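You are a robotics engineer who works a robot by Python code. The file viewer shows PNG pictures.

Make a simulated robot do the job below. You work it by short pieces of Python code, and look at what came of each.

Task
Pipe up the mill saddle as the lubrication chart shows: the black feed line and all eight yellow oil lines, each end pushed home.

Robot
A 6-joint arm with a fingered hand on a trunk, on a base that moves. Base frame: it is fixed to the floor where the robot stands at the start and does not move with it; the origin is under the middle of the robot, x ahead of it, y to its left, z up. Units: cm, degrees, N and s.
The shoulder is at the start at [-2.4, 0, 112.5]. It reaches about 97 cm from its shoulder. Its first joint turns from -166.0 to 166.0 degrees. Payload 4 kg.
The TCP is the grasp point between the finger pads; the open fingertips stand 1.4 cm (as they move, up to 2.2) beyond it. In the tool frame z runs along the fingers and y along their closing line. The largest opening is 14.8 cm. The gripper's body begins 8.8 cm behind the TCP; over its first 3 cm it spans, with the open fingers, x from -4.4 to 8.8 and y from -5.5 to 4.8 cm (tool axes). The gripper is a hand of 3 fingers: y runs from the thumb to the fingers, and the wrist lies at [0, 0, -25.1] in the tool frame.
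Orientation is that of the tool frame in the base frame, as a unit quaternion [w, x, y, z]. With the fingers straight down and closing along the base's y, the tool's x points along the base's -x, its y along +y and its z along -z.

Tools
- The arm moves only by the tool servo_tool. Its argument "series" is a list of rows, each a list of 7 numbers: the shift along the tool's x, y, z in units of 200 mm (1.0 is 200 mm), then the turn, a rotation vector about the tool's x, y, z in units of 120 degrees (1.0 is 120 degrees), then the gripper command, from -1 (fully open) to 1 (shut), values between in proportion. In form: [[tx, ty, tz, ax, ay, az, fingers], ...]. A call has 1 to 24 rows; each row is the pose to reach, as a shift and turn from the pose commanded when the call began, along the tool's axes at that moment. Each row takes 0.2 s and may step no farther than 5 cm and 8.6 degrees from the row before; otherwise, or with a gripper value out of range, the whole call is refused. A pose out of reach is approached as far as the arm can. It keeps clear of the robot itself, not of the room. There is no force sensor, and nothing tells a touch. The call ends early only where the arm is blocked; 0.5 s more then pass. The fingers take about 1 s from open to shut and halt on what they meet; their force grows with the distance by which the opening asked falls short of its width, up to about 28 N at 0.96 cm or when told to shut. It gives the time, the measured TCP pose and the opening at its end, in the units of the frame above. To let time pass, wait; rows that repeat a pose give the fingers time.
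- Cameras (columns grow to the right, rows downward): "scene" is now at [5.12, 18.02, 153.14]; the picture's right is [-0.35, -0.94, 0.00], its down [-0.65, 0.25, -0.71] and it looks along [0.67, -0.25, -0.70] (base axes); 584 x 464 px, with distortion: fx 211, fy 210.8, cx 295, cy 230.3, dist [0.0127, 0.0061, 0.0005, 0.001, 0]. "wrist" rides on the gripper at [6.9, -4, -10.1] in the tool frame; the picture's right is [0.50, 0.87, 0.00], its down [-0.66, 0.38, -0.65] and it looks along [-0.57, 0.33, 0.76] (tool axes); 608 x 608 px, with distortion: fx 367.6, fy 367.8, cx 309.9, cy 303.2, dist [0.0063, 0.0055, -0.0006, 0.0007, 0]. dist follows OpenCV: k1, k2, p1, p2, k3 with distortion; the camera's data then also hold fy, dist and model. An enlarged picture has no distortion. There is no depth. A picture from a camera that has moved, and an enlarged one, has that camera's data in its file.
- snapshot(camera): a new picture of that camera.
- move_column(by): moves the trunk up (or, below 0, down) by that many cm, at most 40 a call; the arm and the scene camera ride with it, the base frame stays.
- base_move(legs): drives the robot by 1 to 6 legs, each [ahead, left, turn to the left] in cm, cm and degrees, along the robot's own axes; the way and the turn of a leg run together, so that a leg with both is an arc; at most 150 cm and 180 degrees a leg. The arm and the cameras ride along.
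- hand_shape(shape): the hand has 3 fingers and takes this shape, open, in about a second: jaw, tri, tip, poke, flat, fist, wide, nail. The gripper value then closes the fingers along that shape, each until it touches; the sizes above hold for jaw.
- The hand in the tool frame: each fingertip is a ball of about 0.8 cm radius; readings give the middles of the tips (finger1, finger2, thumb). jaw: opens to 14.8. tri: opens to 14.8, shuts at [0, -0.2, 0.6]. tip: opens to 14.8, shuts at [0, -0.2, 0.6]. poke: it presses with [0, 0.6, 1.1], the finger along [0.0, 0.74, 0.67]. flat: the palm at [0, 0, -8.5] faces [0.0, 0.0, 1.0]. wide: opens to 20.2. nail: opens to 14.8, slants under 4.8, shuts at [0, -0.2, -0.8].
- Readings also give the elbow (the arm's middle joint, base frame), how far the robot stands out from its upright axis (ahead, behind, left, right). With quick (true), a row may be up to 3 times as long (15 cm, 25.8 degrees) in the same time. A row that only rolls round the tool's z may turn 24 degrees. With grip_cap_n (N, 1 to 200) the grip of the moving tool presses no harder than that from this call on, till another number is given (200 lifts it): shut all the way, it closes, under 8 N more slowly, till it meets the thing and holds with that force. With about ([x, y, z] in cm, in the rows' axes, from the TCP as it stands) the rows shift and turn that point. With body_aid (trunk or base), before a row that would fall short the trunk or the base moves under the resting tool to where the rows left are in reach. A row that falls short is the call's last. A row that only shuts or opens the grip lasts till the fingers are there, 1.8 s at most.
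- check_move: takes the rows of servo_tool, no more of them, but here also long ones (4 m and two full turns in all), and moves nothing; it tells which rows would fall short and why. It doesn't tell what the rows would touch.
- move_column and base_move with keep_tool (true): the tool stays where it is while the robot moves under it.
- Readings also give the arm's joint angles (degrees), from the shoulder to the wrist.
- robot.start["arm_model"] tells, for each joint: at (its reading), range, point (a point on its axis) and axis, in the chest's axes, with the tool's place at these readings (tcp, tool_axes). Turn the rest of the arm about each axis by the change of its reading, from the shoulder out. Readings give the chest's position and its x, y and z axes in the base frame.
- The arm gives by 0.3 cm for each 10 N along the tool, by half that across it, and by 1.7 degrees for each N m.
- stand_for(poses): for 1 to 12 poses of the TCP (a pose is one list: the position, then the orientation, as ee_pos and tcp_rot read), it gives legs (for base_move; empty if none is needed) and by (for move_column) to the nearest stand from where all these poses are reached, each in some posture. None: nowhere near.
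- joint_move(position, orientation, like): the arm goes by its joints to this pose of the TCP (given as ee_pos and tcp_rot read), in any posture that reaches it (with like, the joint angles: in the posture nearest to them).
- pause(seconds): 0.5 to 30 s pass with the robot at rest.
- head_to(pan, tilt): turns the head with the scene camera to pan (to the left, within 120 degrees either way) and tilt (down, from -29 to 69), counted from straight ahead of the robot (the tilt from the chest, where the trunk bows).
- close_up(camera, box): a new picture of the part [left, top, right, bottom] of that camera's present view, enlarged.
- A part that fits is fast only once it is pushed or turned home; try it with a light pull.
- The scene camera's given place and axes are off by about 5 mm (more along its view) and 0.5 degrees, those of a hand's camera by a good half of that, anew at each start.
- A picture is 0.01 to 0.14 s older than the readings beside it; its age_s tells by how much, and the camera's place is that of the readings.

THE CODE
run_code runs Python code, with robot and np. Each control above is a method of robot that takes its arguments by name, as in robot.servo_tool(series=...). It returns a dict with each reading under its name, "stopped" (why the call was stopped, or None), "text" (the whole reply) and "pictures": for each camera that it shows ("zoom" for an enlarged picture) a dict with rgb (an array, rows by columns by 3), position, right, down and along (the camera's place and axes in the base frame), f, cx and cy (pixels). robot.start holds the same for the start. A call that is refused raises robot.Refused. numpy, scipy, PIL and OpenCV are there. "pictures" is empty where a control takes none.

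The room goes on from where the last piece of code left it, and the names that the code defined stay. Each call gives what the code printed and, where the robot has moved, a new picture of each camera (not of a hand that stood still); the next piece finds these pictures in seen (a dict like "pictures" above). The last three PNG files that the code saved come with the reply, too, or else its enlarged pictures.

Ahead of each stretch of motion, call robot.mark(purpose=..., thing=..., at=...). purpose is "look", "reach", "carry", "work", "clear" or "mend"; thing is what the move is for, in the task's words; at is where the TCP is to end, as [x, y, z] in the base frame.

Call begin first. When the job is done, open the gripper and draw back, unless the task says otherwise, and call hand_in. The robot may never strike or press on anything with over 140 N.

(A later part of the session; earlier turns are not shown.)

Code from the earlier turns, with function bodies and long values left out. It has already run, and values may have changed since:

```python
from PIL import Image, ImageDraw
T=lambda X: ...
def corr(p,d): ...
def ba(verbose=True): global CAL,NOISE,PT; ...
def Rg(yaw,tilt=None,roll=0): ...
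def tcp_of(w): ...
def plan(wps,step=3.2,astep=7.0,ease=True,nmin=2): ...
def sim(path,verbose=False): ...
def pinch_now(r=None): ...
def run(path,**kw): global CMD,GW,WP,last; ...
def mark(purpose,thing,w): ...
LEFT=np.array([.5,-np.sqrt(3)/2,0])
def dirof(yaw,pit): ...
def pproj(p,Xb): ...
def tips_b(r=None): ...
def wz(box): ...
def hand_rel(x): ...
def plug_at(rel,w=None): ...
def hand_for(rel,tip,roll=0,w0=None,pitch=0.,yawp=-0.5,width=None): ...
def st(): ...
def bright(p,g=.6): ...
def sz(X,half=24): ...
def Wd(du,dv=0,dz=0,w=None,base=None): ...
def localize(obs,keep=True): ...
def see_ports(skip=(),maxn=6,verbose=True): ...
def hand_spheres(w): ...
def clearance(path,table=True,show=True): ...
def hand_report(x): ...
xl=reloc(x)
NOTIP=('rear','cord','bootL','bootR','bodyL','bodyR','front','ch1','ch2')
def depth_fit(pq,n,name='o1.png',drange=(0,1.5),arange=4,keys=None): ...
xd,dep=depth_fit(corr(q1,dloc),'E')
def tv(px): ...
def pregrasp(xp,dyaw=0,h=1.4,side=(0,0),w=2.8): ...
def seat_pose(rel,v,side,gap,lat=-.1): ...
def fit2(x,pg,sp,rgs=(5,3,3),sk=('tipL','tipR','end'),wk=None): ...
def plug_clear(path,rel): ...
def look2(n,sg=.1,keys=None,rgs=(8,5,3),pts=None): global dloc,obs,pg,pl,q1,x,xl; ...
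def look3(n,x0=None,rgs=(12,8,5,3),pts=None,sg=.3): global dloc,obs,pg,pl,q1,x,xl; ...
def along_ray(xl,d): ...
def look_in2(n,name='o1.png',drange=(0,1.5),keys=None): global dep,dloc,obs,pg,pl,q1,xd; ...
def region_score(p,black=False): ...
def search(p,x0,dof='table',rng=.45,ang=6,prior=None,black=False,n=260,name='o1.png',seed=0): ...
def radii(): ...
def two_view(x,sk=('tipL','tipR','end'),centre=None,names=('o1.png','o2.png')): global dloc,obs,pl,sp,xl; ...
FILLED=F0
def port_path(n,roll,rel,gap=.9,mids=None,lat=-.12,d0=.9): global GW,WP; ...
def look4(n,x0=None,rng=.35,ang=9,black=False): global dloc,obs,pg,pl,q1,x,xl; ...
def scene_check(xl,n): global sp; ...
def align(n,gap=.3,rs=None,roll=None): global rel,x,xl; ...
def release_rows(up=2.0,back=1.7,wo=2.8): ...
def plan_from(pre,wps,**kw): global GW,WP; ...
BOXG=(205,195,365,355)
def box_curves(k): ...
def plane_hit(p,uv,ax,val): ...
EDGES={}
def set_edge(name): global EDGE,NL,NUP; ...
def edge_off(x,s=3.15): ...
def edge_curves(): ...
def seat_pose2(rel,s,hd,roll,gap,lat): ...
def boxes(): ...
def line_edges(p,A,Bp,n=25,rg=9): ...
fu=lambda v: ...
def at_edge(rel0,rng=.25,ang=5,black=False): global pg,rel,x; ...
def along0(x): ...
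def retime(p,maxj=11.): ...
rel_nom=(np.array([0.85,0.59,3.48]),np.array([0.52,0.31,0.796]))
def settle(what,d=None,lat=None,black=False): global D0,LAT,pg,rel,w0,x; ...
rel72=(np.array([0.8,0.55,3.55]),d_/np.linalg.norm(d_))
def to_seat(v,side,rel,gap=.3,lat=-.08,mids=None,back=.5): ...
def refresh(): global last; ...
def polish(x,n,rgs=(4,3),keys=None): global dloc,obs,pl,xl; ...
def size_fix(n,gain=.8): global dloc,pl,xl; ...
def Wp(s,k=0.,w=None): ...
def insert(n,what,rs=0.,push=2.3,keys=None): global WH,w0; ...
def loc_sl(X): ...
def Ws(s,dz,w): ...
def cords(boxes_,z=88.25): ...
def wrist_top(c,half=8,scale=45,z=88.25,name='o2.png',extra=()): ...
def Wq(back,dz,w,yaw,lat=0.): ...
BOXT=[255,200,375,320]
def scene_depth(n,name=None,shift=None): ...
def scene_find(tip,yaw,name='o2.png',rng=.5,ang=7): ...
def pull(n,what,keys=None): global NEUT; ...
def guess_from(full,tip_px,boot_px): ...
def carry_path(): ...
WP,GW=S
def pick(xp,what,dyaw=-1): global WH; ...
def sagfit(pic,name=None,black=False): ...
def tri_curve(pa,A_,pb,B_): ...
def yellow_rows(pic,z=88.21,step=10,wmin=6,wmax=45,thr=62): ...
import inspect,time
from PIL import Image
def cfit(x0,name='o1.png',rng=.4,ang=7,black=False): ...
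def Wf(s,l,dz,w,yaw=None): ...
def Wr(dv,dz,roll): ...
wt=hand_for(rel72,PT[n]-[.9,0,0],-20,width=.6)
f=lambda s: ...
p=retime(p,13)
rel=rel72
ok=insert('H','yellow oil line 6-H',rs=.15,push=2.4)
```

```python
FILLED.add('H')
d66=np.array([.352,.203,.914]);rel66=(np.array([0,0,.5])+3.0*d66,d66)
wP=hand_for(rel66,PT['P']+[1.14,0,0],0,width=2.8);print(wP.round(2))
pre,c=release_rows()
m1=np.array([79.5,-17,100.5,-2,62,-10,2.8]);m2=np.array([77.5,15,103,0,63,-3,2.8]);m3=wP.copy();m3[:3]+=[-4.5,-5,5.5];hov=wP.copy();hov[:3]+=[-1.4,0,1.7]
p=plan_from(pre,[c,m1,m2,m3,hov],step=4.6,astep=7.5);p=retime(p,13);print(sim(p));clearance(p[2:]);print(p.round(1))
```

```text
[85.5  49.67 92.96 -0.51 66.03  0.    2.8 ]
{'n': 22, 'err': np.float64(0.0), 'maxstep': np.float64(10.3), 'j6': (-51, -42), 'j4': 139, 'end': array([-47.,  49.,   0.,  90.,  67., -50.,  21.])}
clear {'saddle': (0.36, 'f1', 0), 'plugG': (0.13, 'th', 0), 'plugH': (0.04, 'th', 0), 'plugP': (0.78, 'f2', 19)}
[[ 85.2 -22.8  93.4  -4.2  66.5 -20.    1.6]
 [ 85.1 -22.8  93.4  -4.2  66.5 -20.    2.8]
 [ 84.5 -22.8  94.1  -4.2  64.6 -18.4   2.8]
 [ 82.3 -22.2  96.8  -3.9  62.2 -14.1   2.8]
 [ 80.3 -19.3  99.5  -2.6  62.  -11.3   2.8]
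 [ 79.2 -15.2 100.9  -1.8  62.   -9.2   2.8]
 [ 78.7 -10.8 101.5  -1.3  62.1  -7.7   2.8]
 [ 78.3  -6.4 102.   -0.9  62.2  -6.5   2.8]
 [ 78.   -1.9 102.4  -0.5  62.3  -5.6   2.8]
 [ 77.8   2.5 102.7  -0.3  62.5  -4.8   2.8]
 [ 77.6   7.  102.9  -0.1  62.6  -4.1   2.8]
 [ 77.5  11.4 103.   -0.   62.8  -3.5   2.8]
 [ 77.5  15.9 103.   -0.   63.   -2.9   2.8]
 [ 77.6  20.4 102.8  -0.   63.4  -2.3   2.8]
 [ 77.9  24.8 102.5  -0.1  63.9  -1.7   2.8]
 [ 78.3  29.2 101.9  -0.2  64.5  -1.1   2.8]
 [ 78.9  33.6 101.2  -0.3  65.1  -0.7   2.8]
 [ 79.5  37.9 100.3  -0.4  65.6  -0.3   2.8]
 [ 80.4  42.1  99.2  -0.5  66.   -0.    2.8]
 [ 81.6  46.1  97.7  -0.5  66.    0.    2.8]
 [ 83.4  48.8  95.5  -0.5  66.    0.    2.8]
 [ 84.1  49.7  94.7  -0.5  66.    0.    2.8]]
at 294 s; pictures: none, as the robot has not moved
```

```python
pre,c=release_rows(wo=2.35);c[6]=2.5
p=plan_from(pre,[c,m1,m2,m3,hov],step=4.6,astep=7.5);p=retime(p,13);print(sim(p));clearance(p[1:])
mark('clear','yellow oil line 6-H',c);k=5
robot.mark(purpose='reach',thing='black feed line: plug at the pump',at=[round(float(v),1) for v in tcp_of(hov)[0]]) if False else None
run(p[:2],grip_cap_n=5);mark('reach','black feed line: plug at the pump',hov);run(p[2:],grip_cap_n=5);time.sleep(.4)
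pg=wz((215,190,375,350));x=search(pg,np.r_[PT['P']+[1.14,0,0],0,0],'free',rng=.25,ang=4,name='o1.png',black=True);print((x[:3]-PT['P']).round(2))
sp=sz(PT['H']-[1.5,2.*0,0],12);Image.fromarray(bright(sp,.7)['rgb']).save('o2.png')
```

```text
{'n': 22, 'err': np.float64(0.0), 'maxstep': np.float64(10.3), 'j6': (-51, -42), 'j4': 139, 'end': array([-47.,  49.,   0.,  90.,  67., -50.,  21.])}
clear {'saddle': (-0.03, 'f1', 0), 'footR': (1.47, 'th', 0), 'plugG': (0.12, 'th', 1), 'plugH': (-0.13, 'th', 1), 'plugP': (0.78, 'f2', 20)}
t 295.3 pinch [ 85.1  -22.77  93.22] err [ 0.03  0.07 -0.19] rot [0.19 0.06 0.15] w 2.37 [[1.46, 0.73, 0.62], [-1.78, 0.95, 0.54], [-0.02, -2.17, 0.58]] q [33.2, 42.6, 0.0, 109.1, -27.4, -49.3, 53.1]
t 299.7 pinch [84.05 49.51 94.37] err [-0.05 -0.16 -0.29] rot [-0.17  0.25 -0.41] w 2.71 [[1.91, 1.06, 0.67], [-1.95, 1.1, 0.64], [0.07, -2.2, 0.61]] q [-46.8, 48.8, 0.0, 90.2, 67.0, -50.3, 20.9]
plug [88.8  49.68 94.12  1.37  5.48] score 0.41 0.43 res 0.64
[1.14 0.04 0.34]
at 300 s; pictures: scene, wrist, o1.png, o2.png
```

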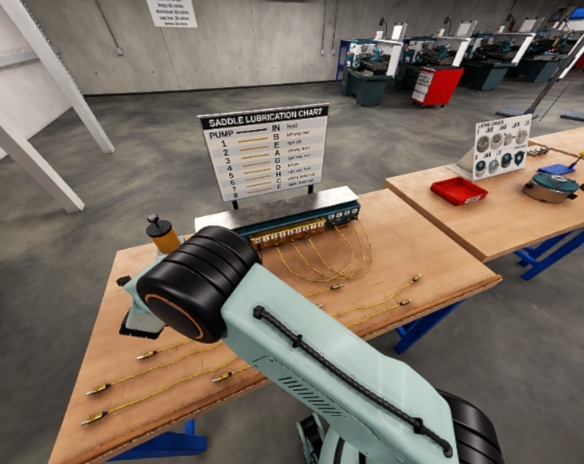

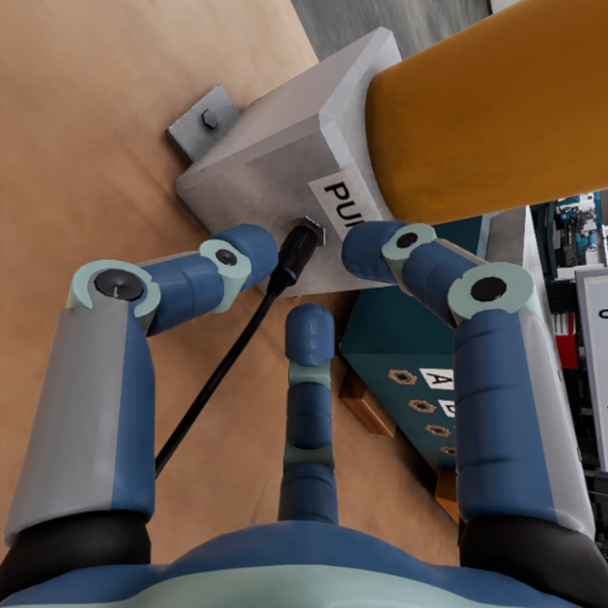

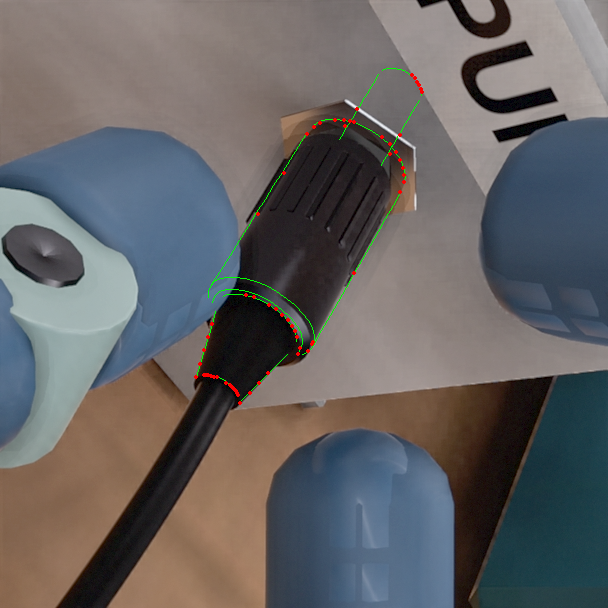

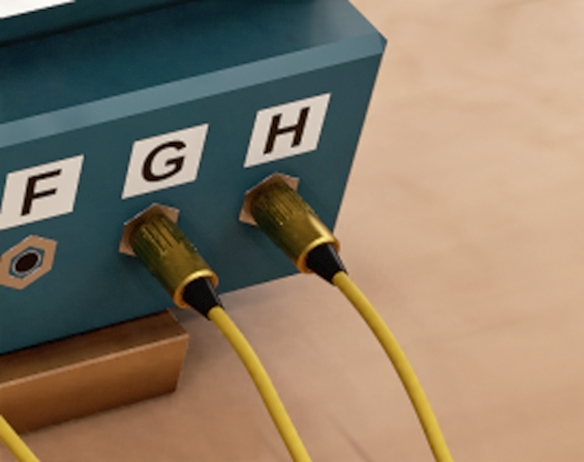

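```python
print(NOTIP);obs=see_ports();dloc=localize(obs) if obs else np.zeros(6)
pl=corr(pg,dloc)
xd,dep=depth_fit(pg,'P','o1.png',(.7,1.5),arange=6)
xd2,dep=depth_fit(pl,'P','o2.png',(.7,1.5),arange=6)
Image.fromarray(bright(wz((285,210,335,260)),.5)['rgb']).save('o3.png')
```

```text
('rear', 'cord', 'bootL', 'bootR', 'bodyL', 'bodyR', 'front', 'ch1', 'ch2')
A [ 0.   -0.22 -0.09] 0.34 0.009 True | B [ 0.   -0.23 -0.09] 0.34 0.009 True | C [ 0.   -0.22 -0.08] 0.338 0.008 True | D [ 0.   -0.23 -0.09] 0.32 0.014 True | 
loc [-0.022 -0.119 -0.047 -0.014  0.039 -0.   ] sd [0.031 0.03  0.058] chi [-0.3 -0.9 -0.2 -0.5 -0.1  0.3  0.6  0.8]
P depth 1.16 yaw,pitch [1.8 2.4] off [-0.02  0.01] score 0.48
P depth 1.44 yaw,pitch [3.4 7.5] off [-0.03  0.03] score 0.51
at 300 s; pictures: o1.png, o2.png, o3.png
```

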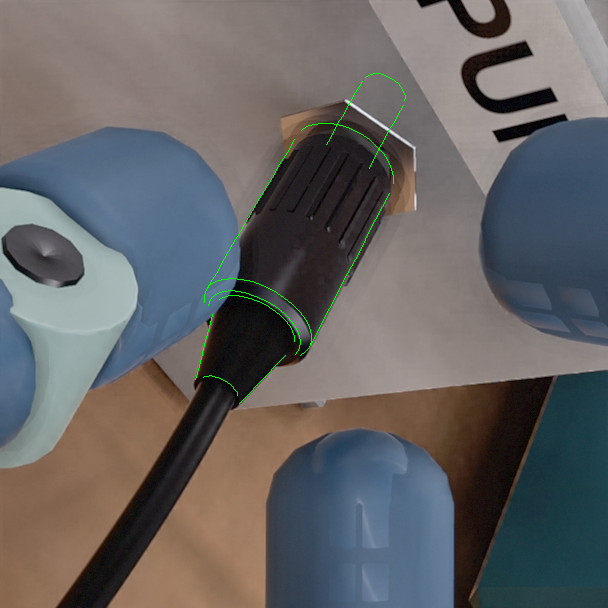

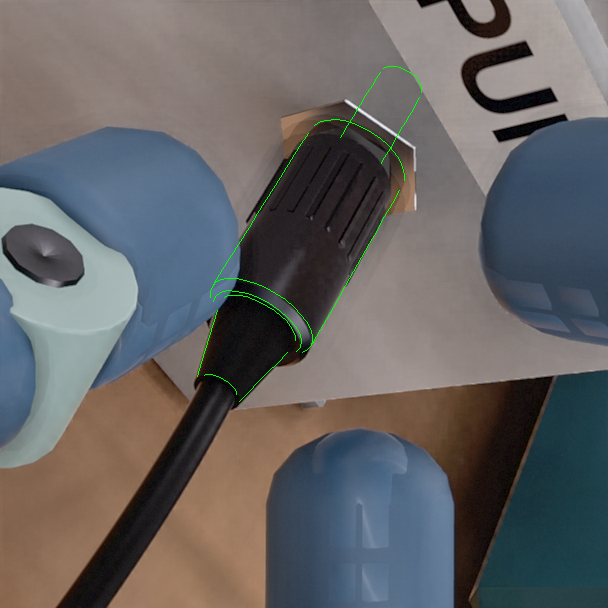

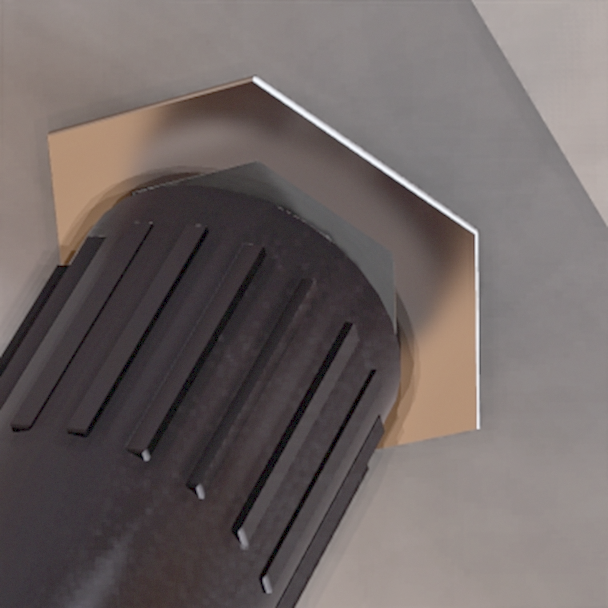

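```python
wg=wP.copy();wg[:3]+=[-.15,.08,.15];wg[6]=2.3
mark('reach','black feed line: plug at the pump',wg)
m=(np.r_[WP,GW]+wg)/2;m[2]-=.2;m[6]=2.7
run(plan([m,wg],step=.9),grip_cap_n=5);time.sleep(.4)
pg=wz(BOXT);obs=see_ports();dloc=localize(obs) if obs else np.zeros(6)
xd,dep=depth_fit(pg,'P','o1.png',(.7,1.5),arange=6);hand_report(xd);print(hand_rel(xd))
x=search(pg,xd,'free',rng=.2,ang=3,name='o2.png',black=True);hand_report(x)
```

```text
t 300.9 pinch [85.41 49.6  93.  ] err [ 0.07 -0.15 -0.11] rot [-0.14  0.29 -0.26] w 2.16 [[1.76, 0.98, 0.55], [-1.63, 0.99, 0.64], [0.02, -1.99, 0.6]] q [-45.8, 51.3, 0.0, 87.3, 66.2, -49.4, 20.8]

P depth 0.93 yaw,pitch [ 1.1 -3.1] off [-0.01  0.02] score 0.37
f1 [ 2.09 -0.01  1.77] | f2 [ 3.1  -1.69 -0.99] | th [ 3.08  1.72 -1.04] rel tilt 68.8 rel yaw 1.3
(array([0.991, 0.493, 3.134]), array([0.324, 0.161, 0.932]))
plug [88.76 49.3  93.66 -2.   -1.76] score 0.33 0.36 res 0.57
f1 [2.23 0.24 1.91] | f2 [ 3.23 -1.49 -0.83] | th [ 3.36  1.92 -0.87] rel tilt 67.5 rel yaw -1.2
at 301 s; pictures: scene, wrist, o1.png, o2.png
```

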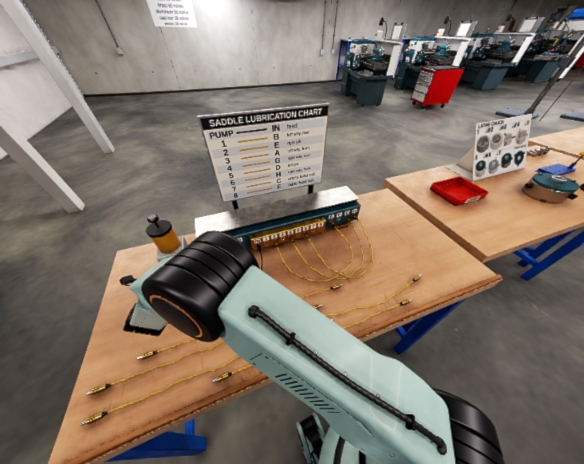

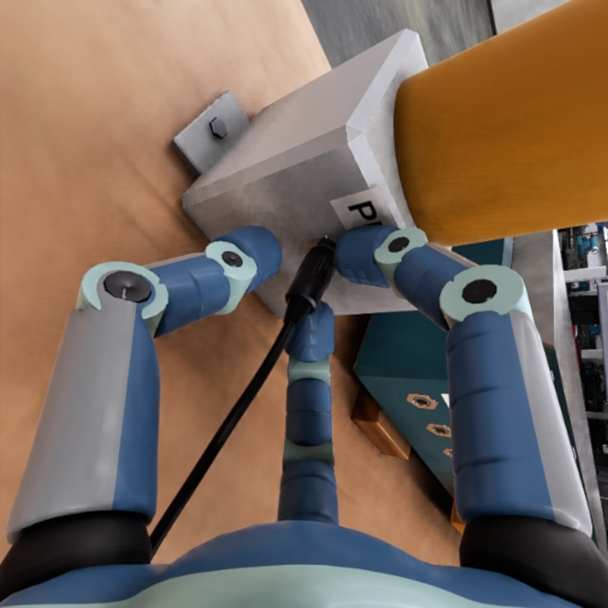

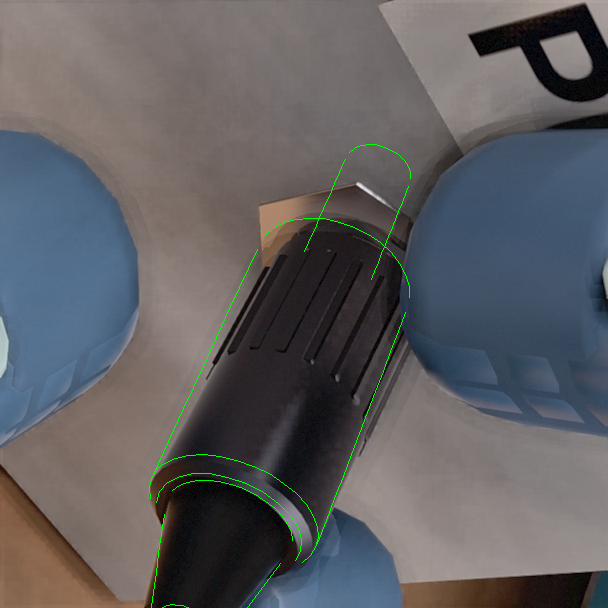

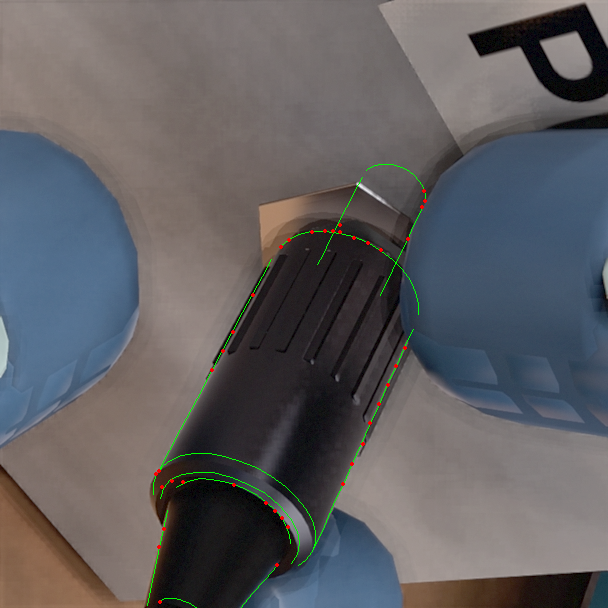

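```python
w0=np.r_[WP,.6];w0[1]-=.1;w0[2]-=.02
mark('work','black feed line: push home at the pump',Wd(.3))
run([Wd(0,w=1.5),Wd(0,w=.6),Wd(0,w=.6)],grip_cap_n=9);print(radii());p0=pinch_now()
WH=0.;run([Wp(s,k,WH) for s,k in((.05,0),(.4,.3),(.8,.7),(1.15,1),(1.3,1))],grip_cap_n=26);print(radii(),(pinch_now()-p0).round(2));time.sleep(.2)
pg=wz(BOXT);xd,dep=depth_fit(pg,'P','o1.png',(.7,1.6),arange=6);hand_report(xd)
Image.fromarray(bright(wz((295,220,345,270)),.5)['rgb']).save('o3.png')
```

```text
t 302.2 pinch [85.46 49.64 92.99] err [ 0.11 -0.01 -0.1 ] rot [ 0.02  0.1  -0.14] w 1.26 [[1.04, 0.55, 0.52], [-1.16, 0.73, 0.54], [-0.02, -1.18, 0.52]] q [-45.8, 51.3, 0.0, 87.2, 66.1, -49.4, 20.8]
[1.18 1.37 1.18]
t 303.5 pinch [85.87 49.69 93.18] err [-0.77  0.05  0.26] rot [-0.12 -0.2  -0.21] w 1.4 [[0.89, 0.57, 0.47], [-1.16, 0.49, 0.39], [0.05, -1.0, 0.39]] q [-45.4, 52.0, 0.0, 85.9, 66.1, -49.1, 20.3]
[1.06 1.26 1.  ] [0.41 0.05 0.19]
P depth 1.24 yaw,pitch [ 2.3 -4. ] off [-0.  0.] score 0.31
f1 [2.41 0.03 1.12] | f2 [ 3.14 -0.89 -0.56] | th [ 2.95  0.99 -0.28] rel tilt 70.2 rel yaw 2.5
at 304 s; pictures: scene, wrist, o1.png, o3.png
```

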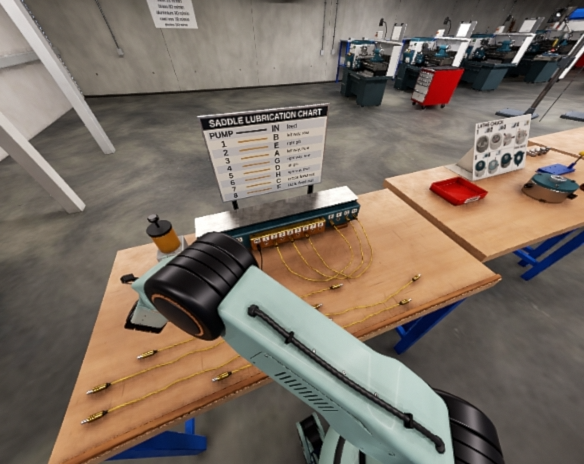

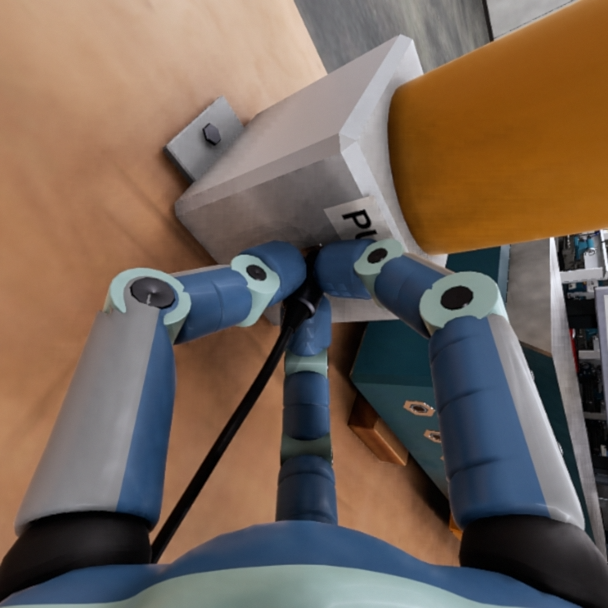

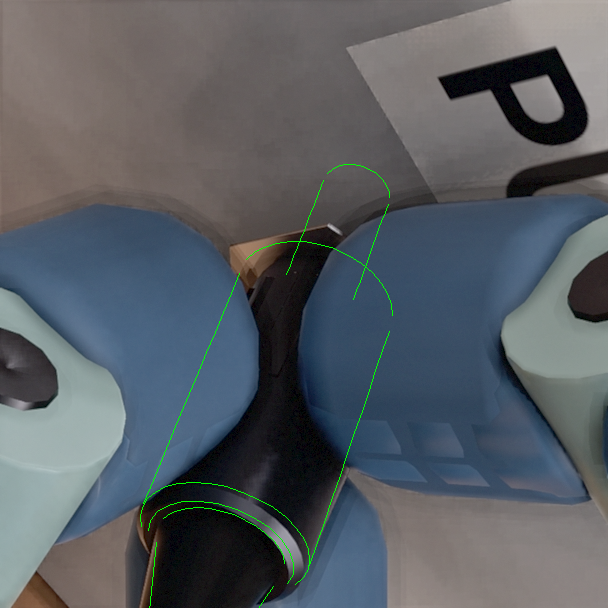

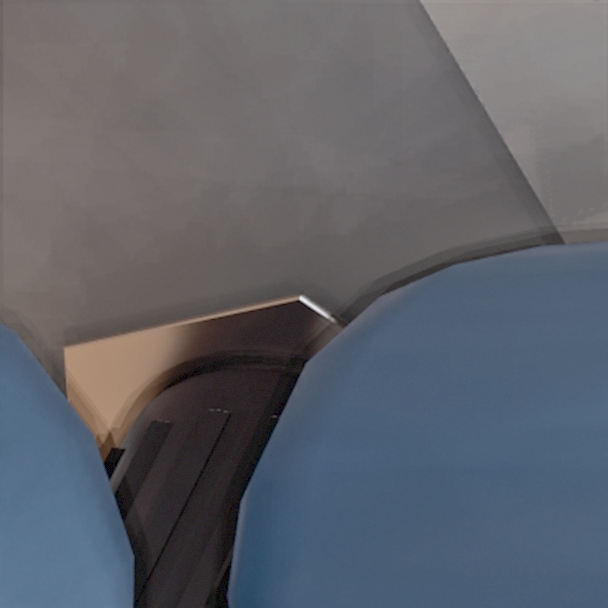

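```python
NEUT=.3
mark('work','black feed line: light pull at the pump',Wd(NEUT-.35))
run([Wd(NEUT,w=WH),Wd(NEUT-.4,w=WH)],grip_cap_n=12);time.sleep(.2);print((pinch_now()-p0).round(2))
pg=wz(BOXT);xd,dep=depth_fit(pg,'P','o1.png',(.7,1.6),arange=6);hand_report(xd)
Image.fromarray(bright(wz((295,220,345,270)),.5)['rgb']).save('o3.png')
```

```text
t 304.4 pinch [85.72 49.6  92.96] err [ 0.48 -0.05 -0.13] rot [-0.07 -0.01 -0.19] w 1.28 [[1.02, 0.59, 0.47], [-1.11, 0.6, 0.45], [-0.03, -1.14, 0.34]] q [-45.7, 51.4, 0.0, 87.2, 65.8, -49.6, 21.1]
[ 0.26 -0.04 -0.03]
P depth 1.13 yaw,pitch [ 2.4 -3.5] off [0.01 0.  ] score 0.33
f1 [ 2.38 -0.02  1.01] | f2 [ 3.09 -1.07 -0.7 ] | th [ 3.08  0.98 -0.6 ] rel tilt 69.5 rel yaw 2.6
at 304 s; pictures: scene, wrist, o1.png, o3.png
```

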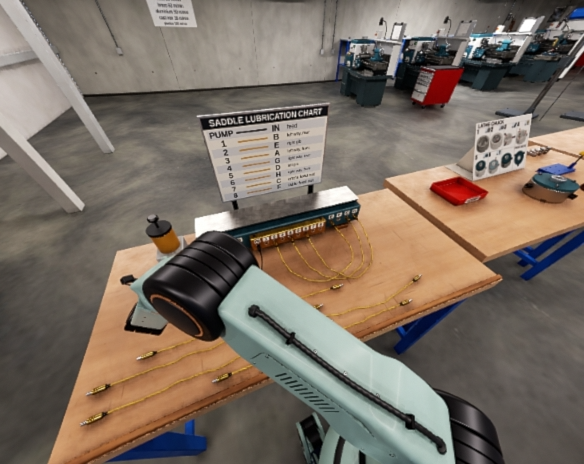

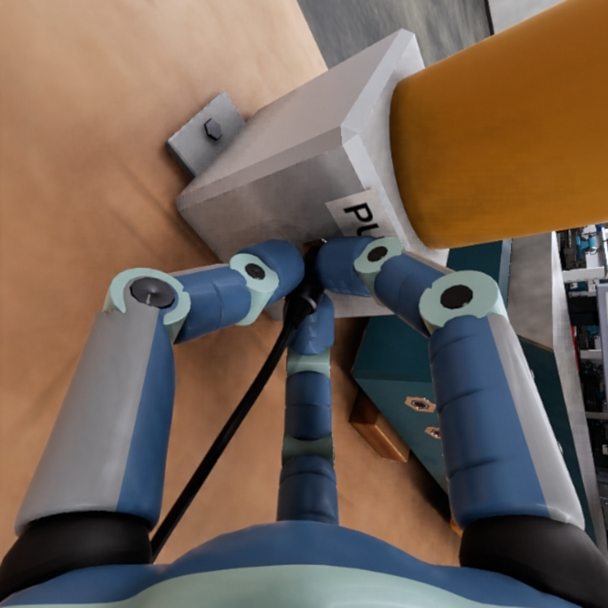

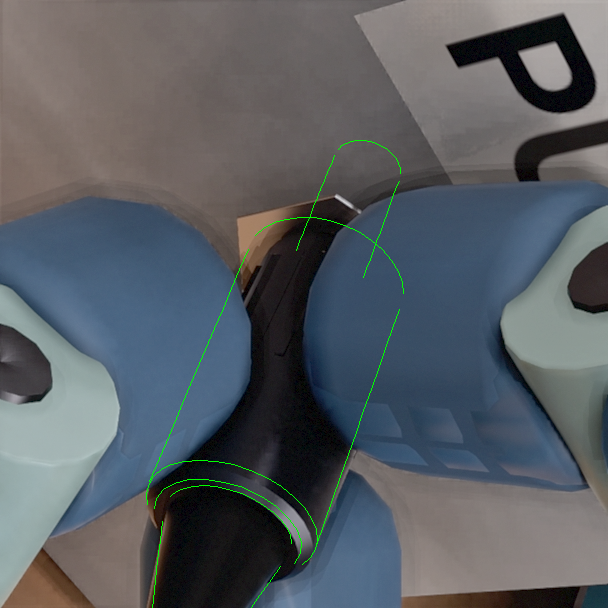

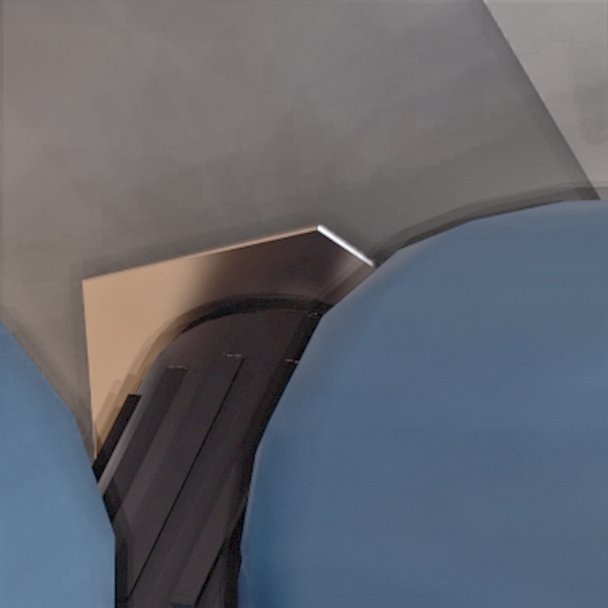

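```python
xs=scene_find((61.7,59.7),90)
# reservoir outline from the head camera
sp=sz(np.array([91,46,102]),34);im=Image.fromarray(bright(sp,.8)['rgb']).resize((1168,928),Image.BICUBIC);dr=ImageDraw.Draw(im)
for z,r_ in((97,3.5),(103,3.5),(108,3.5),(110,3.5)):
    a=np.linspace(0,2*np.pi,60);q=pproj(sp,np.c_[92.5+r_*np.cos(a),49.6+r_*np.sin(a),np.full(60,z)])*2;dr.line([tuple(v) for v in q],fill='cyan')
q=pproj(sp,np.array([[89.25+.009*65,40.3,100.46],[99.5+.009*65,40.3,100.46]]))*2;dr.line([tuple(v) for v in q],fill='red');im.save('o1.png')
full=wz((0,0,608,608));im=Image.fromarray(bright(full,.8)['rgb']);dr=ImageDraw.Draw(im)
for z,r_ in((97,3.5),(100,3.5),(103,3.5)):
    a=np.linspace(0,2*np.pi,60);q=pproj(full,np.c_[92.5+r_*np.cos(a),49.6+r_*np.sin(a),np.full(60,z)]);dr.line([tuple(v) for v in q],fill='cyan')
q=pproj(full,np.array([[89.25+.009*65,40.3,100.46],[99.5+.009*65,40.3,100.46]]));dr.line([tuple(v) for v in q],fill='red');im.resize((1000,1000),Image.BICUBIC).save('o3.png')
```

```text
plug [61.44 59.54 88.63 88.53  0.01] score 1.22 1.23 res 0.56
at 304 s; pictures: o2.png, o1.png, o3.png
```

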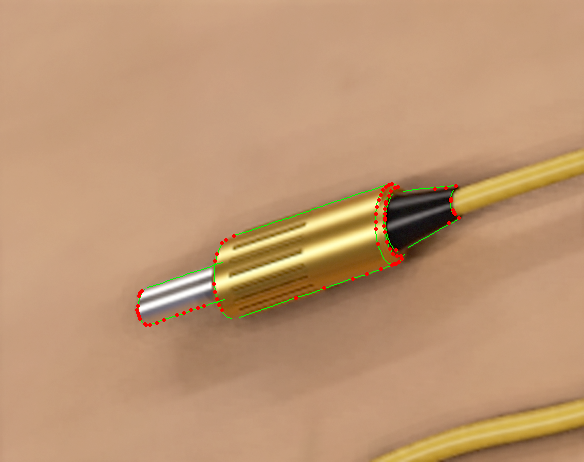

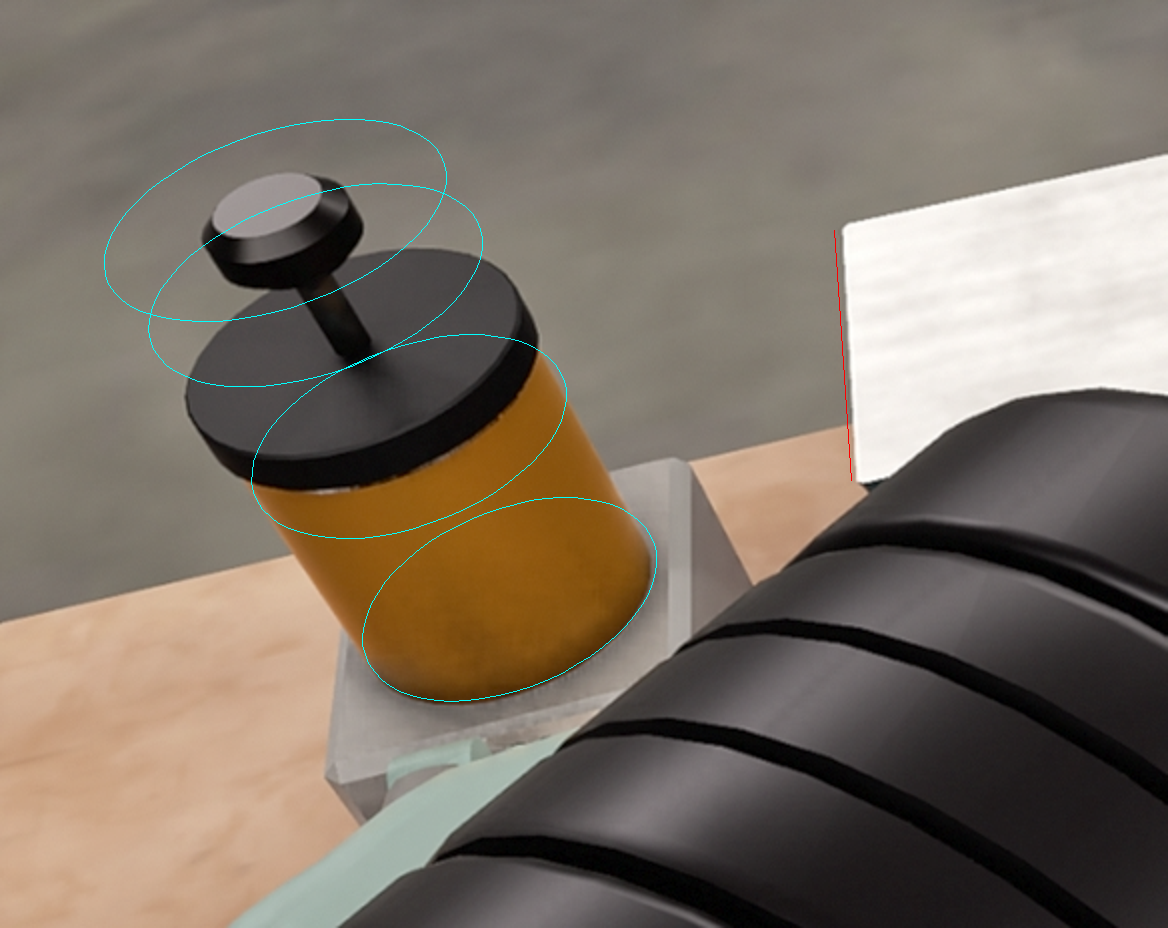

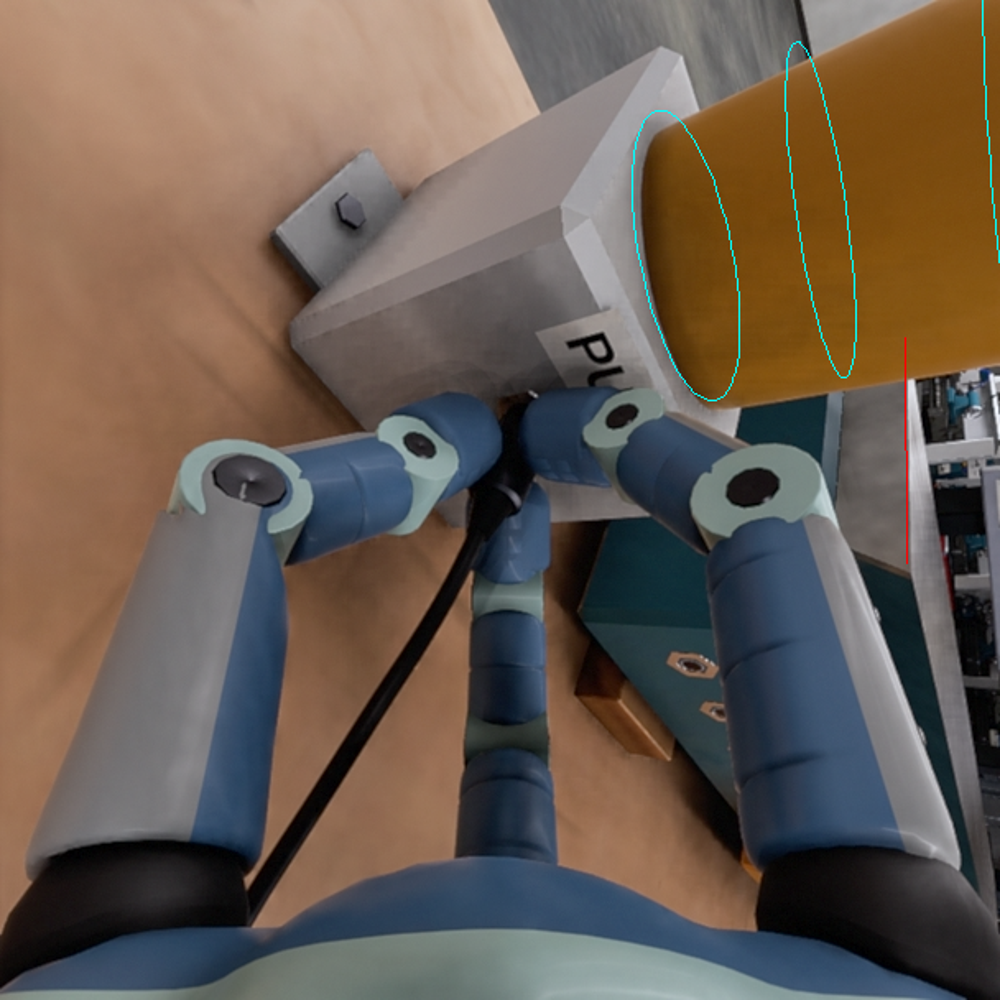

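```python
EDGES['left']=dict(p=np.array([92.6,40.15,100.5]),d=np.array([1,-.009,0.]),up=np.array([0,.656,.755]),lat=np.array([0,.755,-.656]))
_boxes=boxes
def boxes():
    b=_boxes();b.pop('reservoir');b['slab']=([89.55,-25.23,98.4],[100.5,40.2,100.5]);return b
def res_clear(path):
    worst=(9,)
    for i,w in enumerate(path):
        P,R=tcp_of(w);nm,S=hand_spheres(max(w[6],1.4));X=T(P+S[:,:3]@R.T);rr=np.hypot(X[:,0]-92.5,X[:,1]-49.5)
        for r_,z0,z1 in((3.6,97,105),(3.8,104.6,105.9),(1.6,105,110.3)):
            d=np.hypot(np.maximum(rr-r_,0),np.maximum(np.maximum(z0-X[:,2],X[:,2]-z1),0))-S[:,3];j=np.argmin(d)
            if d[j]<worst[0]: worst=(round(float(d[j]),2),nm[j],i)
    print('reservoir',worst)
set_edge('left')
for s in(-1.8,-2.1):
  for hd_ in(0,-5):
    for roll in(-41,-36):
        for gap in(.5,-.6):
            ws=seat_pose2(rel_nom,s,hd_,roll,gap,0);print(s,hd_,roll,gap,ws.round(1),clearance([ws],show=False),end=' ');res_clear([ws])
print(sim([ws]))
```

```text
-1.8 0 -41 0.5 [ 90.5  41.1 101.5   0.6  52.3 -41.    0. ] {'slab': (1.01, 'f2', 0)} reservoir (-0.01, 'f1', 0)
-1.8 0 -41 -0.6 [ 90.5  40.4 100.7   0.6  52.3 -41.    0. ] {'saddle': (0.98, 'th', 0), 'slab': (0.18, 'f2', 0)} reservoir (0.15, 'f1', 0)
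-1.8 0 -36 0.5 [ 90.5  41.1 101.5   0.6  52.4 -36.    0. ] {'slab': (0.95, 'f2', 0)} reservoir (0.47, 'f1', 0)
-1.8 0 -36 -0.6 [ 90.5  40.4 100.7   0.6  52.4 -36.    0. ] {'saddle': (1.09, 'th', 0), 'slab': (0.12, 'f2', 0)} reservoir (0.7, 'f1', 0)
-1.8 -5 -41 0.5 [ 90.5  41.1 101.5  -4.4  52.3 -41.    0. ] {'slab': (1.01, 'f2', 0)} reservoir (-0.1, 'f1', 0)
-1.8 -5 -41 -0.6 [ 90.5  40.4 100.7  -4.4  52.3 -41.    0. ] {'saddle': (0.99, 'th', 0), 'slab': (0.18, 'f2', 0)} reservoir (-0.03, 'f1', 0)
-1.8 -5 -36 0.5 [ 90.5  41.1 101.5  -4.4  52.4 -36.    0. ] {'slab': (0.95, 'f2', 0)} reservoir (0.4, 'f1', 0)
-1.8 -5 -36 -0.6 [ 90.5  40.4 100.7  -4.4  52.4 -36.    0. ] {'saddle': (1.1, 'th', 0), 'slab': (0.12, 'f2', 0)} reservoir (0.56, 'f1', 0)
-2.1 0 -41 0.5 [ 90.2  41.1 101.5   0.6  52.3 -41.    0. ] {'slab': (1.01, 'f2', 0)} reservoir (0.1, 'f1', 0)
-2.1 0 -41 -0.6 [ 90.2  40.4 100.7   0.6  52.3 -41.    0. ] {'saddle': (0.98, 'th', 0), 'slab': (0.18, 'f2', 0)} reservoir (0.28, 'f1', 0)
-2.1 0 -36 0.5 [ 90.2  41.1 101.5   0.6  52.4 -36.    0. ] {'slab': (0.95, 'f2', 0)} reservoir (0.57, 'f1', 0)
-2.1 0 -36 -0.6 [ 90.2  40.4 100.7   0.6  52.4 -36.    0. ] {'saddle': (1.09, 'th', 0), 'slab': (0.12, 'f2', 0)} reservoir (0.81, 'f1', 0)
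-2.1 -5 -41 0.5 [ 90.2  41.1 101.5  -4.4  52.3 -41.    0. ] {'slab': (1.01, 'f2', 0)} reservoir (-0.01, 'f1', 0)
-2.1 -5 -41 -0.6 [ 90.2  40.4 100.7  -4.4  52.3 -41.    0. ] {'saddle': (0.99, 'th', 0), 'slab': (0.18, 'f2', 0)} reservoir (0.08, 'f1', 0)
-2.1 -5 -36 0.5 [ 90.2  41.1 101.5  -4.4  52.4 -36.    0. ] {'slab': (0.95, 'f2', 0)} reservoir (0.48, 'f1', 0)
-2.1 -5 -36 -0.6 [ 90.2  40.4 100.7  -4.4  52.4 -36.    0. ] {'saddle': (1.11, 'th', 0), 'slab': (0.12, 'f2', 0)} reservoir (0.65, 'f1', 0)
{'n': 1, 'err': np.float64(0.0), 'maxstep': np.float64(69.0), 'j6': (-62, -62), 'j4': 67, 'end': array([-42.,  51.,   0.,  67., 102., -62., -48.])}
at 304 s; pictures: none, as the robot has not moved
```

```python
from scipy.optimize import minimize
class Cord:
    """quasi-static cord with a plug at each end; node 0..2 = held plug (tip, pinch, boot)"""
    def __init__(s,pts,EI=165.,mu=.7,wp=25.,fixed=False):
        pts=np.array(pts,float);d=np.r_[0,np.cumsum(np.linalg.norm(np.diff(pts,axis=0),axis=1))]
        s.l=np.r_[3.2,1.6,np.full(26,54.5/26),1.6,3.2];t=np.r_[0,np.cumsum(s.l)];t=t/t[-1]*d[-1]
        s.X=np.c_[[np.interp(t,d,pts[:,k]) for k in range(3)]].T;s.m=np.r_[wp*.25,wp*.7,1,np.full(25,2.1),1,wp*.7,wp*.25]
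        s.k=np.full(len(s.l)-1,EI/2.1);s.k[[0,-1]]=3000;s.mu=mu;s.z0=np.r_[88.63,88.63,88.5,np.full(25,88.25),88.5,88.63,88.63];s.N=s.m.copy();s.fixed=fixed
    def E(s,x,free,Xp):
        X=s.X.copy();X[free]=x.reshape(-1,3);g=np.zeros_like(X);e=np.diff(X,axis=0);L=np.linalg.norm(e,axis=1);t=e/L[:,None]
        ks=600.;En=.5*ks*((L-s.l)**2).sum();ge=ks*(L-s.l)[:,None]*t
        c=(t[:-1]*t[1:]).sum(1);En+=(s.k*(1-c)).sum()
        ge[:-1]+=-s.k[:,None]*(t[1:]-c[:,None]*t[:-1])/L[:-1,None];ge[1:]+=-s.k[:,None]*(t[:-1]-c[:,None]*t[1:])/L[1:,None]
        g[:-1]-=ge;g[1:]+=ge;En+=(s.m*(X[:,2]-88)).sum();g[:,2]+=s.m
        pen=np.maximum(s.z0-X[:,2],0);En+=.5*150*(pen**2).sum();g[:,2]-=150*pen
        D=X[:,:2]-Xp[:,:2];r=np.sqrt((D**2).sum(1)+.02**2);En+=s.mu*(s.N*r).sum();g[:,:2]+=(s.mu*s.N/r)[:,None]*D
        s.g=g;s.pen=pen;return En,g[free].ravel()
    def step(s,pin,d):
        Xp=s.X.copy();s.X[0]=pin+3.2*d;s.X[1]=pin;s.X[2]=pin-1.6*d;free=np.arange(3,len(s.X)-(3 if s.fixed else 0))
        for it in range(2):
            r=minimize(s.E,s.X[free].ravel(),args=(free,Xp),jac=True,method='L-BFGS-B',options=dict(maxiter=500,maxcor=30));s.E(r.x,free,Xp);s.X[free]=r.x.reshape(-1,3);s.N=.5*s.N+.5*150*s.pen
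        F=-s.g[:3];return F.sum(0),np.cross(s.X[:3]-pin,F).sum(0)
def cord_run(c,path,rel,show=True):
    out=[]
    for w in path:
        xx=plug_at(rel,w);d=dirof(xx[3],xx[4]);F,M=c.step(xx[:3]-3.2*d,d);R=Rg(w[3],w[4],w[5]);l=R@LEFT;up=np.cross(d,l)
        out.append(np.r_[w[:4],w[5],M@up,M@l,F@d,F@l,F@up])
    out=np.array(out)
    if show: print('u v z yaw roll | Myaw Mpitch Ffwd Fleft Fup');print(out.round(0).astype(int))
    return out
def fake_plan(start,wps,**kw): return plan_from(np.array([start]),wps,**kw)
EDGES['left'].update(up=np.array([0,np.sin(np.radians(25)),np.cos(np.radians(25))]),lat=np.array([0,np.cos(np.radians(25)),-np.sin(np.radians(25))]));set_edge('left');WH=1.
wsL=seat_pose2(rel_nom,-2.2,0,-34,.45,0);print(wsL.round(2));res_clear([wsL])
st=np.array([61.5,56.4,88.45,88,54,0,1.])
t0=time.time()
pa=fake_plan(st,[[62.5,56.2,91.5,86,54,0,1],[70,53.5,98,60,54,-10,1],[80,46,102,25,53,-25,1],wsL+[-3.5,0,1.2,5,0,2,0],wsL],step=2.3,astep=6)
c=Cord([[61.5,59.6,88.63],[61.4,-3.4,88.63]]);o_=cord_run(c,pa,rel_nom);print(c.X[-3:].round(1),time.time()-t0)
set_edge('man');wsM=seat_pose2(rel_nom,19,89.5,-41,.3,0)
pb=fake_plan(st,[[62.5,56.2,91.5,88,54,-3,1],[73,40,97,89,54,-20,1],wsM+[-2.2,0,1.3,0,0,4,0],wsM],step=2.3,astep=6)
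c=Cord([[61.5,59.6,88.63],[61.4,-3.4,88.63]]);o_=cord_run(c,pb,rel_nom);print(c.X[-3:].round(1))
```

```text
[ 90.06  40.8  101.63   0.59  52.42 -34.     1.  ]
reservoir (1.09, 'f1', 0)
u v z yaw roll | Myaw Mpitch Ffwd Fleft Fup
[[ 62  56  88  88   0  39 -66 -56  18 144]
 [ 62  56  89  88   0  22   4   9  46 -29]
 [ 62  56  91  86   0   2 -13  -1  12 -32]
 [ 64  56  93  83  -1  -2 -25  -9   4 -36]
 [ 65  55  95  78  -3  -2 -33 -13   3 -39]
 [ 67  55  96  72  -5  -1 -39 -15   3 -41]
 [ 68  54  97  67  -7   0 -44 -16   4 -43]
 [ 70  54  98  61  -9   1 -48 -17   5 -44]
 [ 71  53  99  56 -12   2 -52 -17   6 -45]
 [ 73  52  99  50 -14   1 -55 -16   7 -45]
 [ 74  51 100  45 -16  -1 -58 -15   9 -46]
 [ 76  50 101  40 -19  -3 -59 -13  11 -45]
 [ 77  48 101  34 -21  -6 -61 -12  13 -45]
 [ 79  47 102  29 -23  -8 -63 -12  14 -45]
 [ 80  46 102  24 -26  -9 -65 -12  16 -45]
 [ 82  44 102  18 -27 -12 -65 -11  17 -45]
 [ 84  42 103  13 -29 -14 -65 -10  19 -44]
 [ 85  41 103   8 -31 -14 -68 -11  20 -45]
 [ 88  41 103   4 -33  -9 -73 -13  19 -47]
 [ 89  41 102   1 -34  -4 -76 -14  19 -48]
 [ 90  41 102   1 -34  -3 -77 -14  18 -48]]
[[61.4  1.3 88.5]
 [61.4 -0.3 88.5]
 [61.4 -3.5 88.6]] 2.339365243911743
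u v z yaw roll | Myaw Mpitch Ffwd Fleft Fup
[[ 62  56  88  88   0  39 -66 -56  18 144]
 [ 62  56  89  88  -1  22   4   6  47 -28]
 [ 62  56  91  88  -2   0 -13  -1  14 -32]
 [ 64  55  93  88  -5  -9 -19   5   6 -31]
 [ 65  54  94  88  -8  -5 -19  18   0 -24]
 [ 66  52  94  88 -10  -1 -24  17  -3 -23]
 [ 67  50  95  88 -11  -1 -29  13  -2 -24]
 [ 68  48  95  88 -13 -12 -34  10   1 -27]
 [ 70  47  96  89 -15 -20 -36   8   4 -29]
 [ 71  45  96  89 -16 -26 -39   6   7 -30]
 [ 72  43  97  89 -18 -32 -39   5   9 -31]
 [ 73  41  97  89 -19 -37 -40   5  12 -32]
 [ 74  39  97  89 -21 -41 -41   4  14 -32]
 [ 74  37  98  89 -22 -43 -42   4  15 -32]
 [ 75  35  98  89 -24 -45 -43   4  16 -32]
 [ 76  32  98  89 -25 -47 -44   5  17 -32]
 [ 76  30  98  90 -26 -49 -45   5  18 -32]
 [ 77  28  99  90 -27 -51 -46   5  20 -33]
 [ 77  26  99  90 -28 -53 -46   6  21 -33]
 [ 78  24  99  90 -29 -55 -46   6  22 -32]
 [ 79  22  99  90 -31 -58 -45   7  23 -32]
 [ 80  20 100  90 -33 -62 -43   7  25 -31]
 [ 82  19 100  90 -37 -68 -37   7  28 -30]
 [ 83  19  99  90 -40 -72 -27   7  30 -27]
 [ 84  19  98  90 -41 -73 -23   7  31 -26]]
[[61.4  1.1 88.5]
 [61.4 -0.5 88.5]
 [61.4 -3.7 88.6]]
at 304 s; pictures: none, as the robot has not moved
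```

```python
NEUT=.42;pre,c=release_rows(wo=2.6);c[5]=0
hov=pregrasp(xs,dyaw=-1,h=1.4,w=2.7)
m1=np.array([78,51.5,98,22,60,0,2.7]);m2=hov+[3.0,-.8,4.,-14,1,0,0]
p=plan_from(pre,[c,m1,m2,hov],step=4.2,astep=7.5);p=retime(p,13);print(sim(p));clearance(p[2:]);res_clear(p)
mark('clear','black feed line',c);run(p[:2],grip_cap_n=5)
mark('reach','yellow oil line A-3: left plug',hov);run(p[2:],grip_cap_n=5);time.sleep(.4)
pg=wz(BOXG);xp=search(pg,xs);print((xp-xs).round(2))
full=wz((0,0,608,608));uv=pproj(full,PT['P']-[1,0,0])[0];print(uv)
if 20<uv[0]<588 and 20<uv[1]<588: Image.fromarray(bright(wz((uv[0]-30,uv[1]-30,uv[0]+30,uv[1]+30)),.5)['rgb']).save('o2.png')
Image.fromarray(bright(sz(PT['P']-[1,0,0],8),.6)['rgb']).save('o3.png')
```

```text
{'n': 21, 'err': np.float64(0.0), 'maxstep': np.float64(12.4), 'j6': (-49, -30), 'j4': 117, 'end': array([-36.,  39.,   0., 112., -70., -39.,  85.])}
clear {'pump': (0.7, 'f1', 0), 'table': (1.05, 'f2', 18), 'plugP': (0.38, 'f2', 0)}
reservoir (1.52, 'f1', 1)
t 305.3 pinch [85.69 49.68 93.  ] err [ 0.02  0.03 -0.14] rot [-0.08  0.19 -0.07] w 2.6 [[1.67, 0.9, 0.49], [-1.82, 0.96, 0.49], [-0.04, -2.03, 0.52]] q [-45.6, 51.5, 0.0, 86.7, 66.2, -49.1, 20.5]
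t 309.7 pinch [61.55 56.54 90.03] err [0.19 0.15 0.  ] rot [-0.07  0.17 -0.07] w 2.79 [[1.92, 1.1, 0.54], [-1.95, 1.09, 0.54], [-0.04, -2.08, 0.58]] q [-35.8, 39.3, 0.0, 111.5, -70.5, -38.8, 85.3]
plug [61.47 59.52 88.63 88.58  0.  ] score 1.05 1.04 res 0.83
[ 0.03 -0.02 -0.    0.05 -0.01]
[492.614 631.51 ]
at 310 s; pictures: scene, wrist, o1.png, o3.png
```

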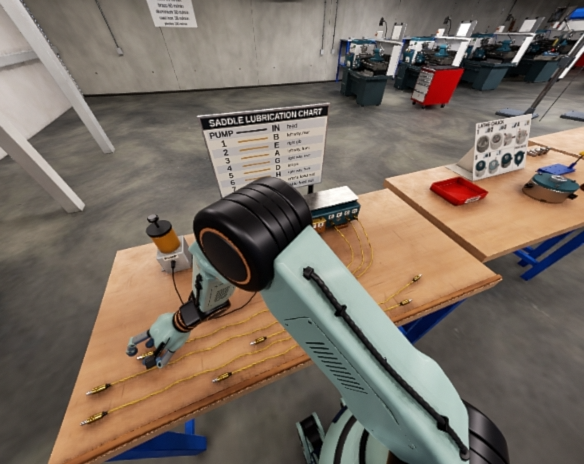

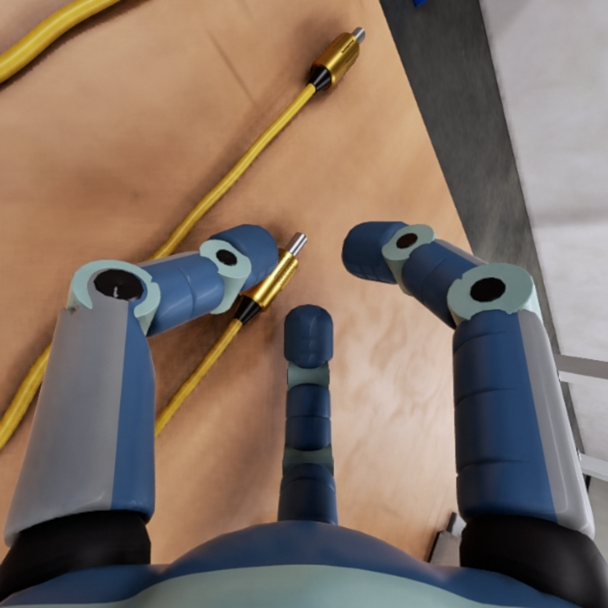

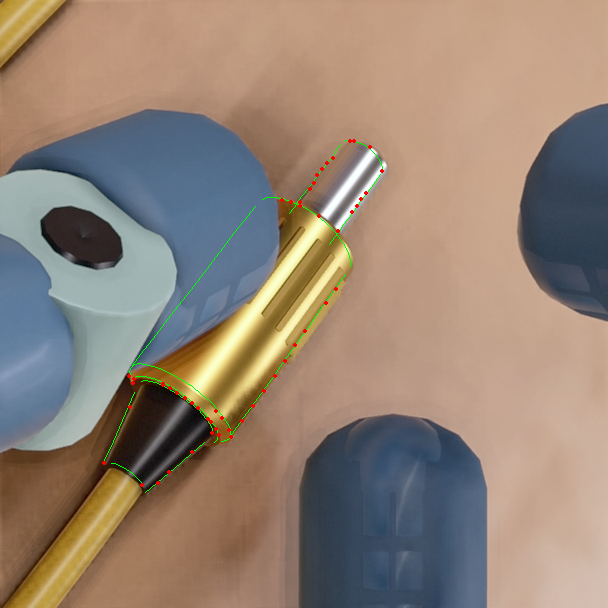

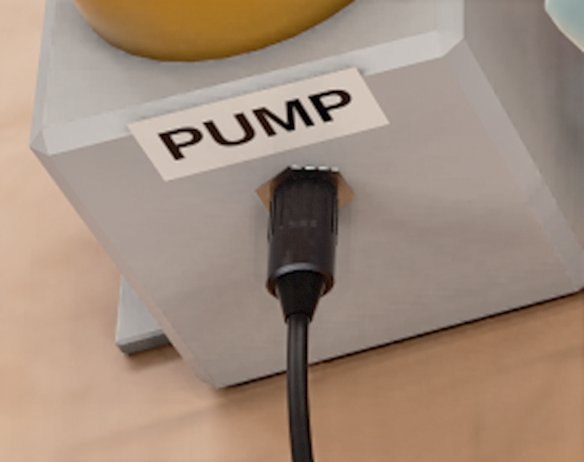

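```python
ok=pick(xp,'yellow oil line A-3: left plug');print(ok);time.sleep(.2);pg=wz(BOXG);x=cfit(plug_at(rel_nom),rng=.3,ang=5);print(tips_b())
full=wz((0,0,608,608));print(pproj(full,PT['P']-[1,0,0])[0])
```

```text
t 311.4 pinch [61.44 56.31 88.64] err [ 0.14 -0.    0.21] rot [ 0.16  0.27 -0.25] w 1.99 [[0.91, 0.44, 0.2], [-1.18, 0.86, 0.4], [0.03, -1.25, 0.33]] q [-35.5, 41.2, 0.0, 111.2, -68.9, -39.6, 83.0]
radii [1.01 1.46 1.25]
True
plug [61.73 59.77 88.41 91.94  3.48] score 0.95 0.97 res 0.6
centred [61.45 59.54 88.8  91.94  3.48]
f1 [2.3  0.12 1.72] | f2 [ 3.27 -1.21  0.36] | th [3.13 1.21 0.4 ] rel tilt 50.7 rel yaw 4.6
[[61.409 57.14  90.38 ]
 [62.773 56.3   88.96 ]
 [60.341 56.353 89.006]]
[520.196 644.811]
at 311 s; pictures: scene, wrist, o1.png
```

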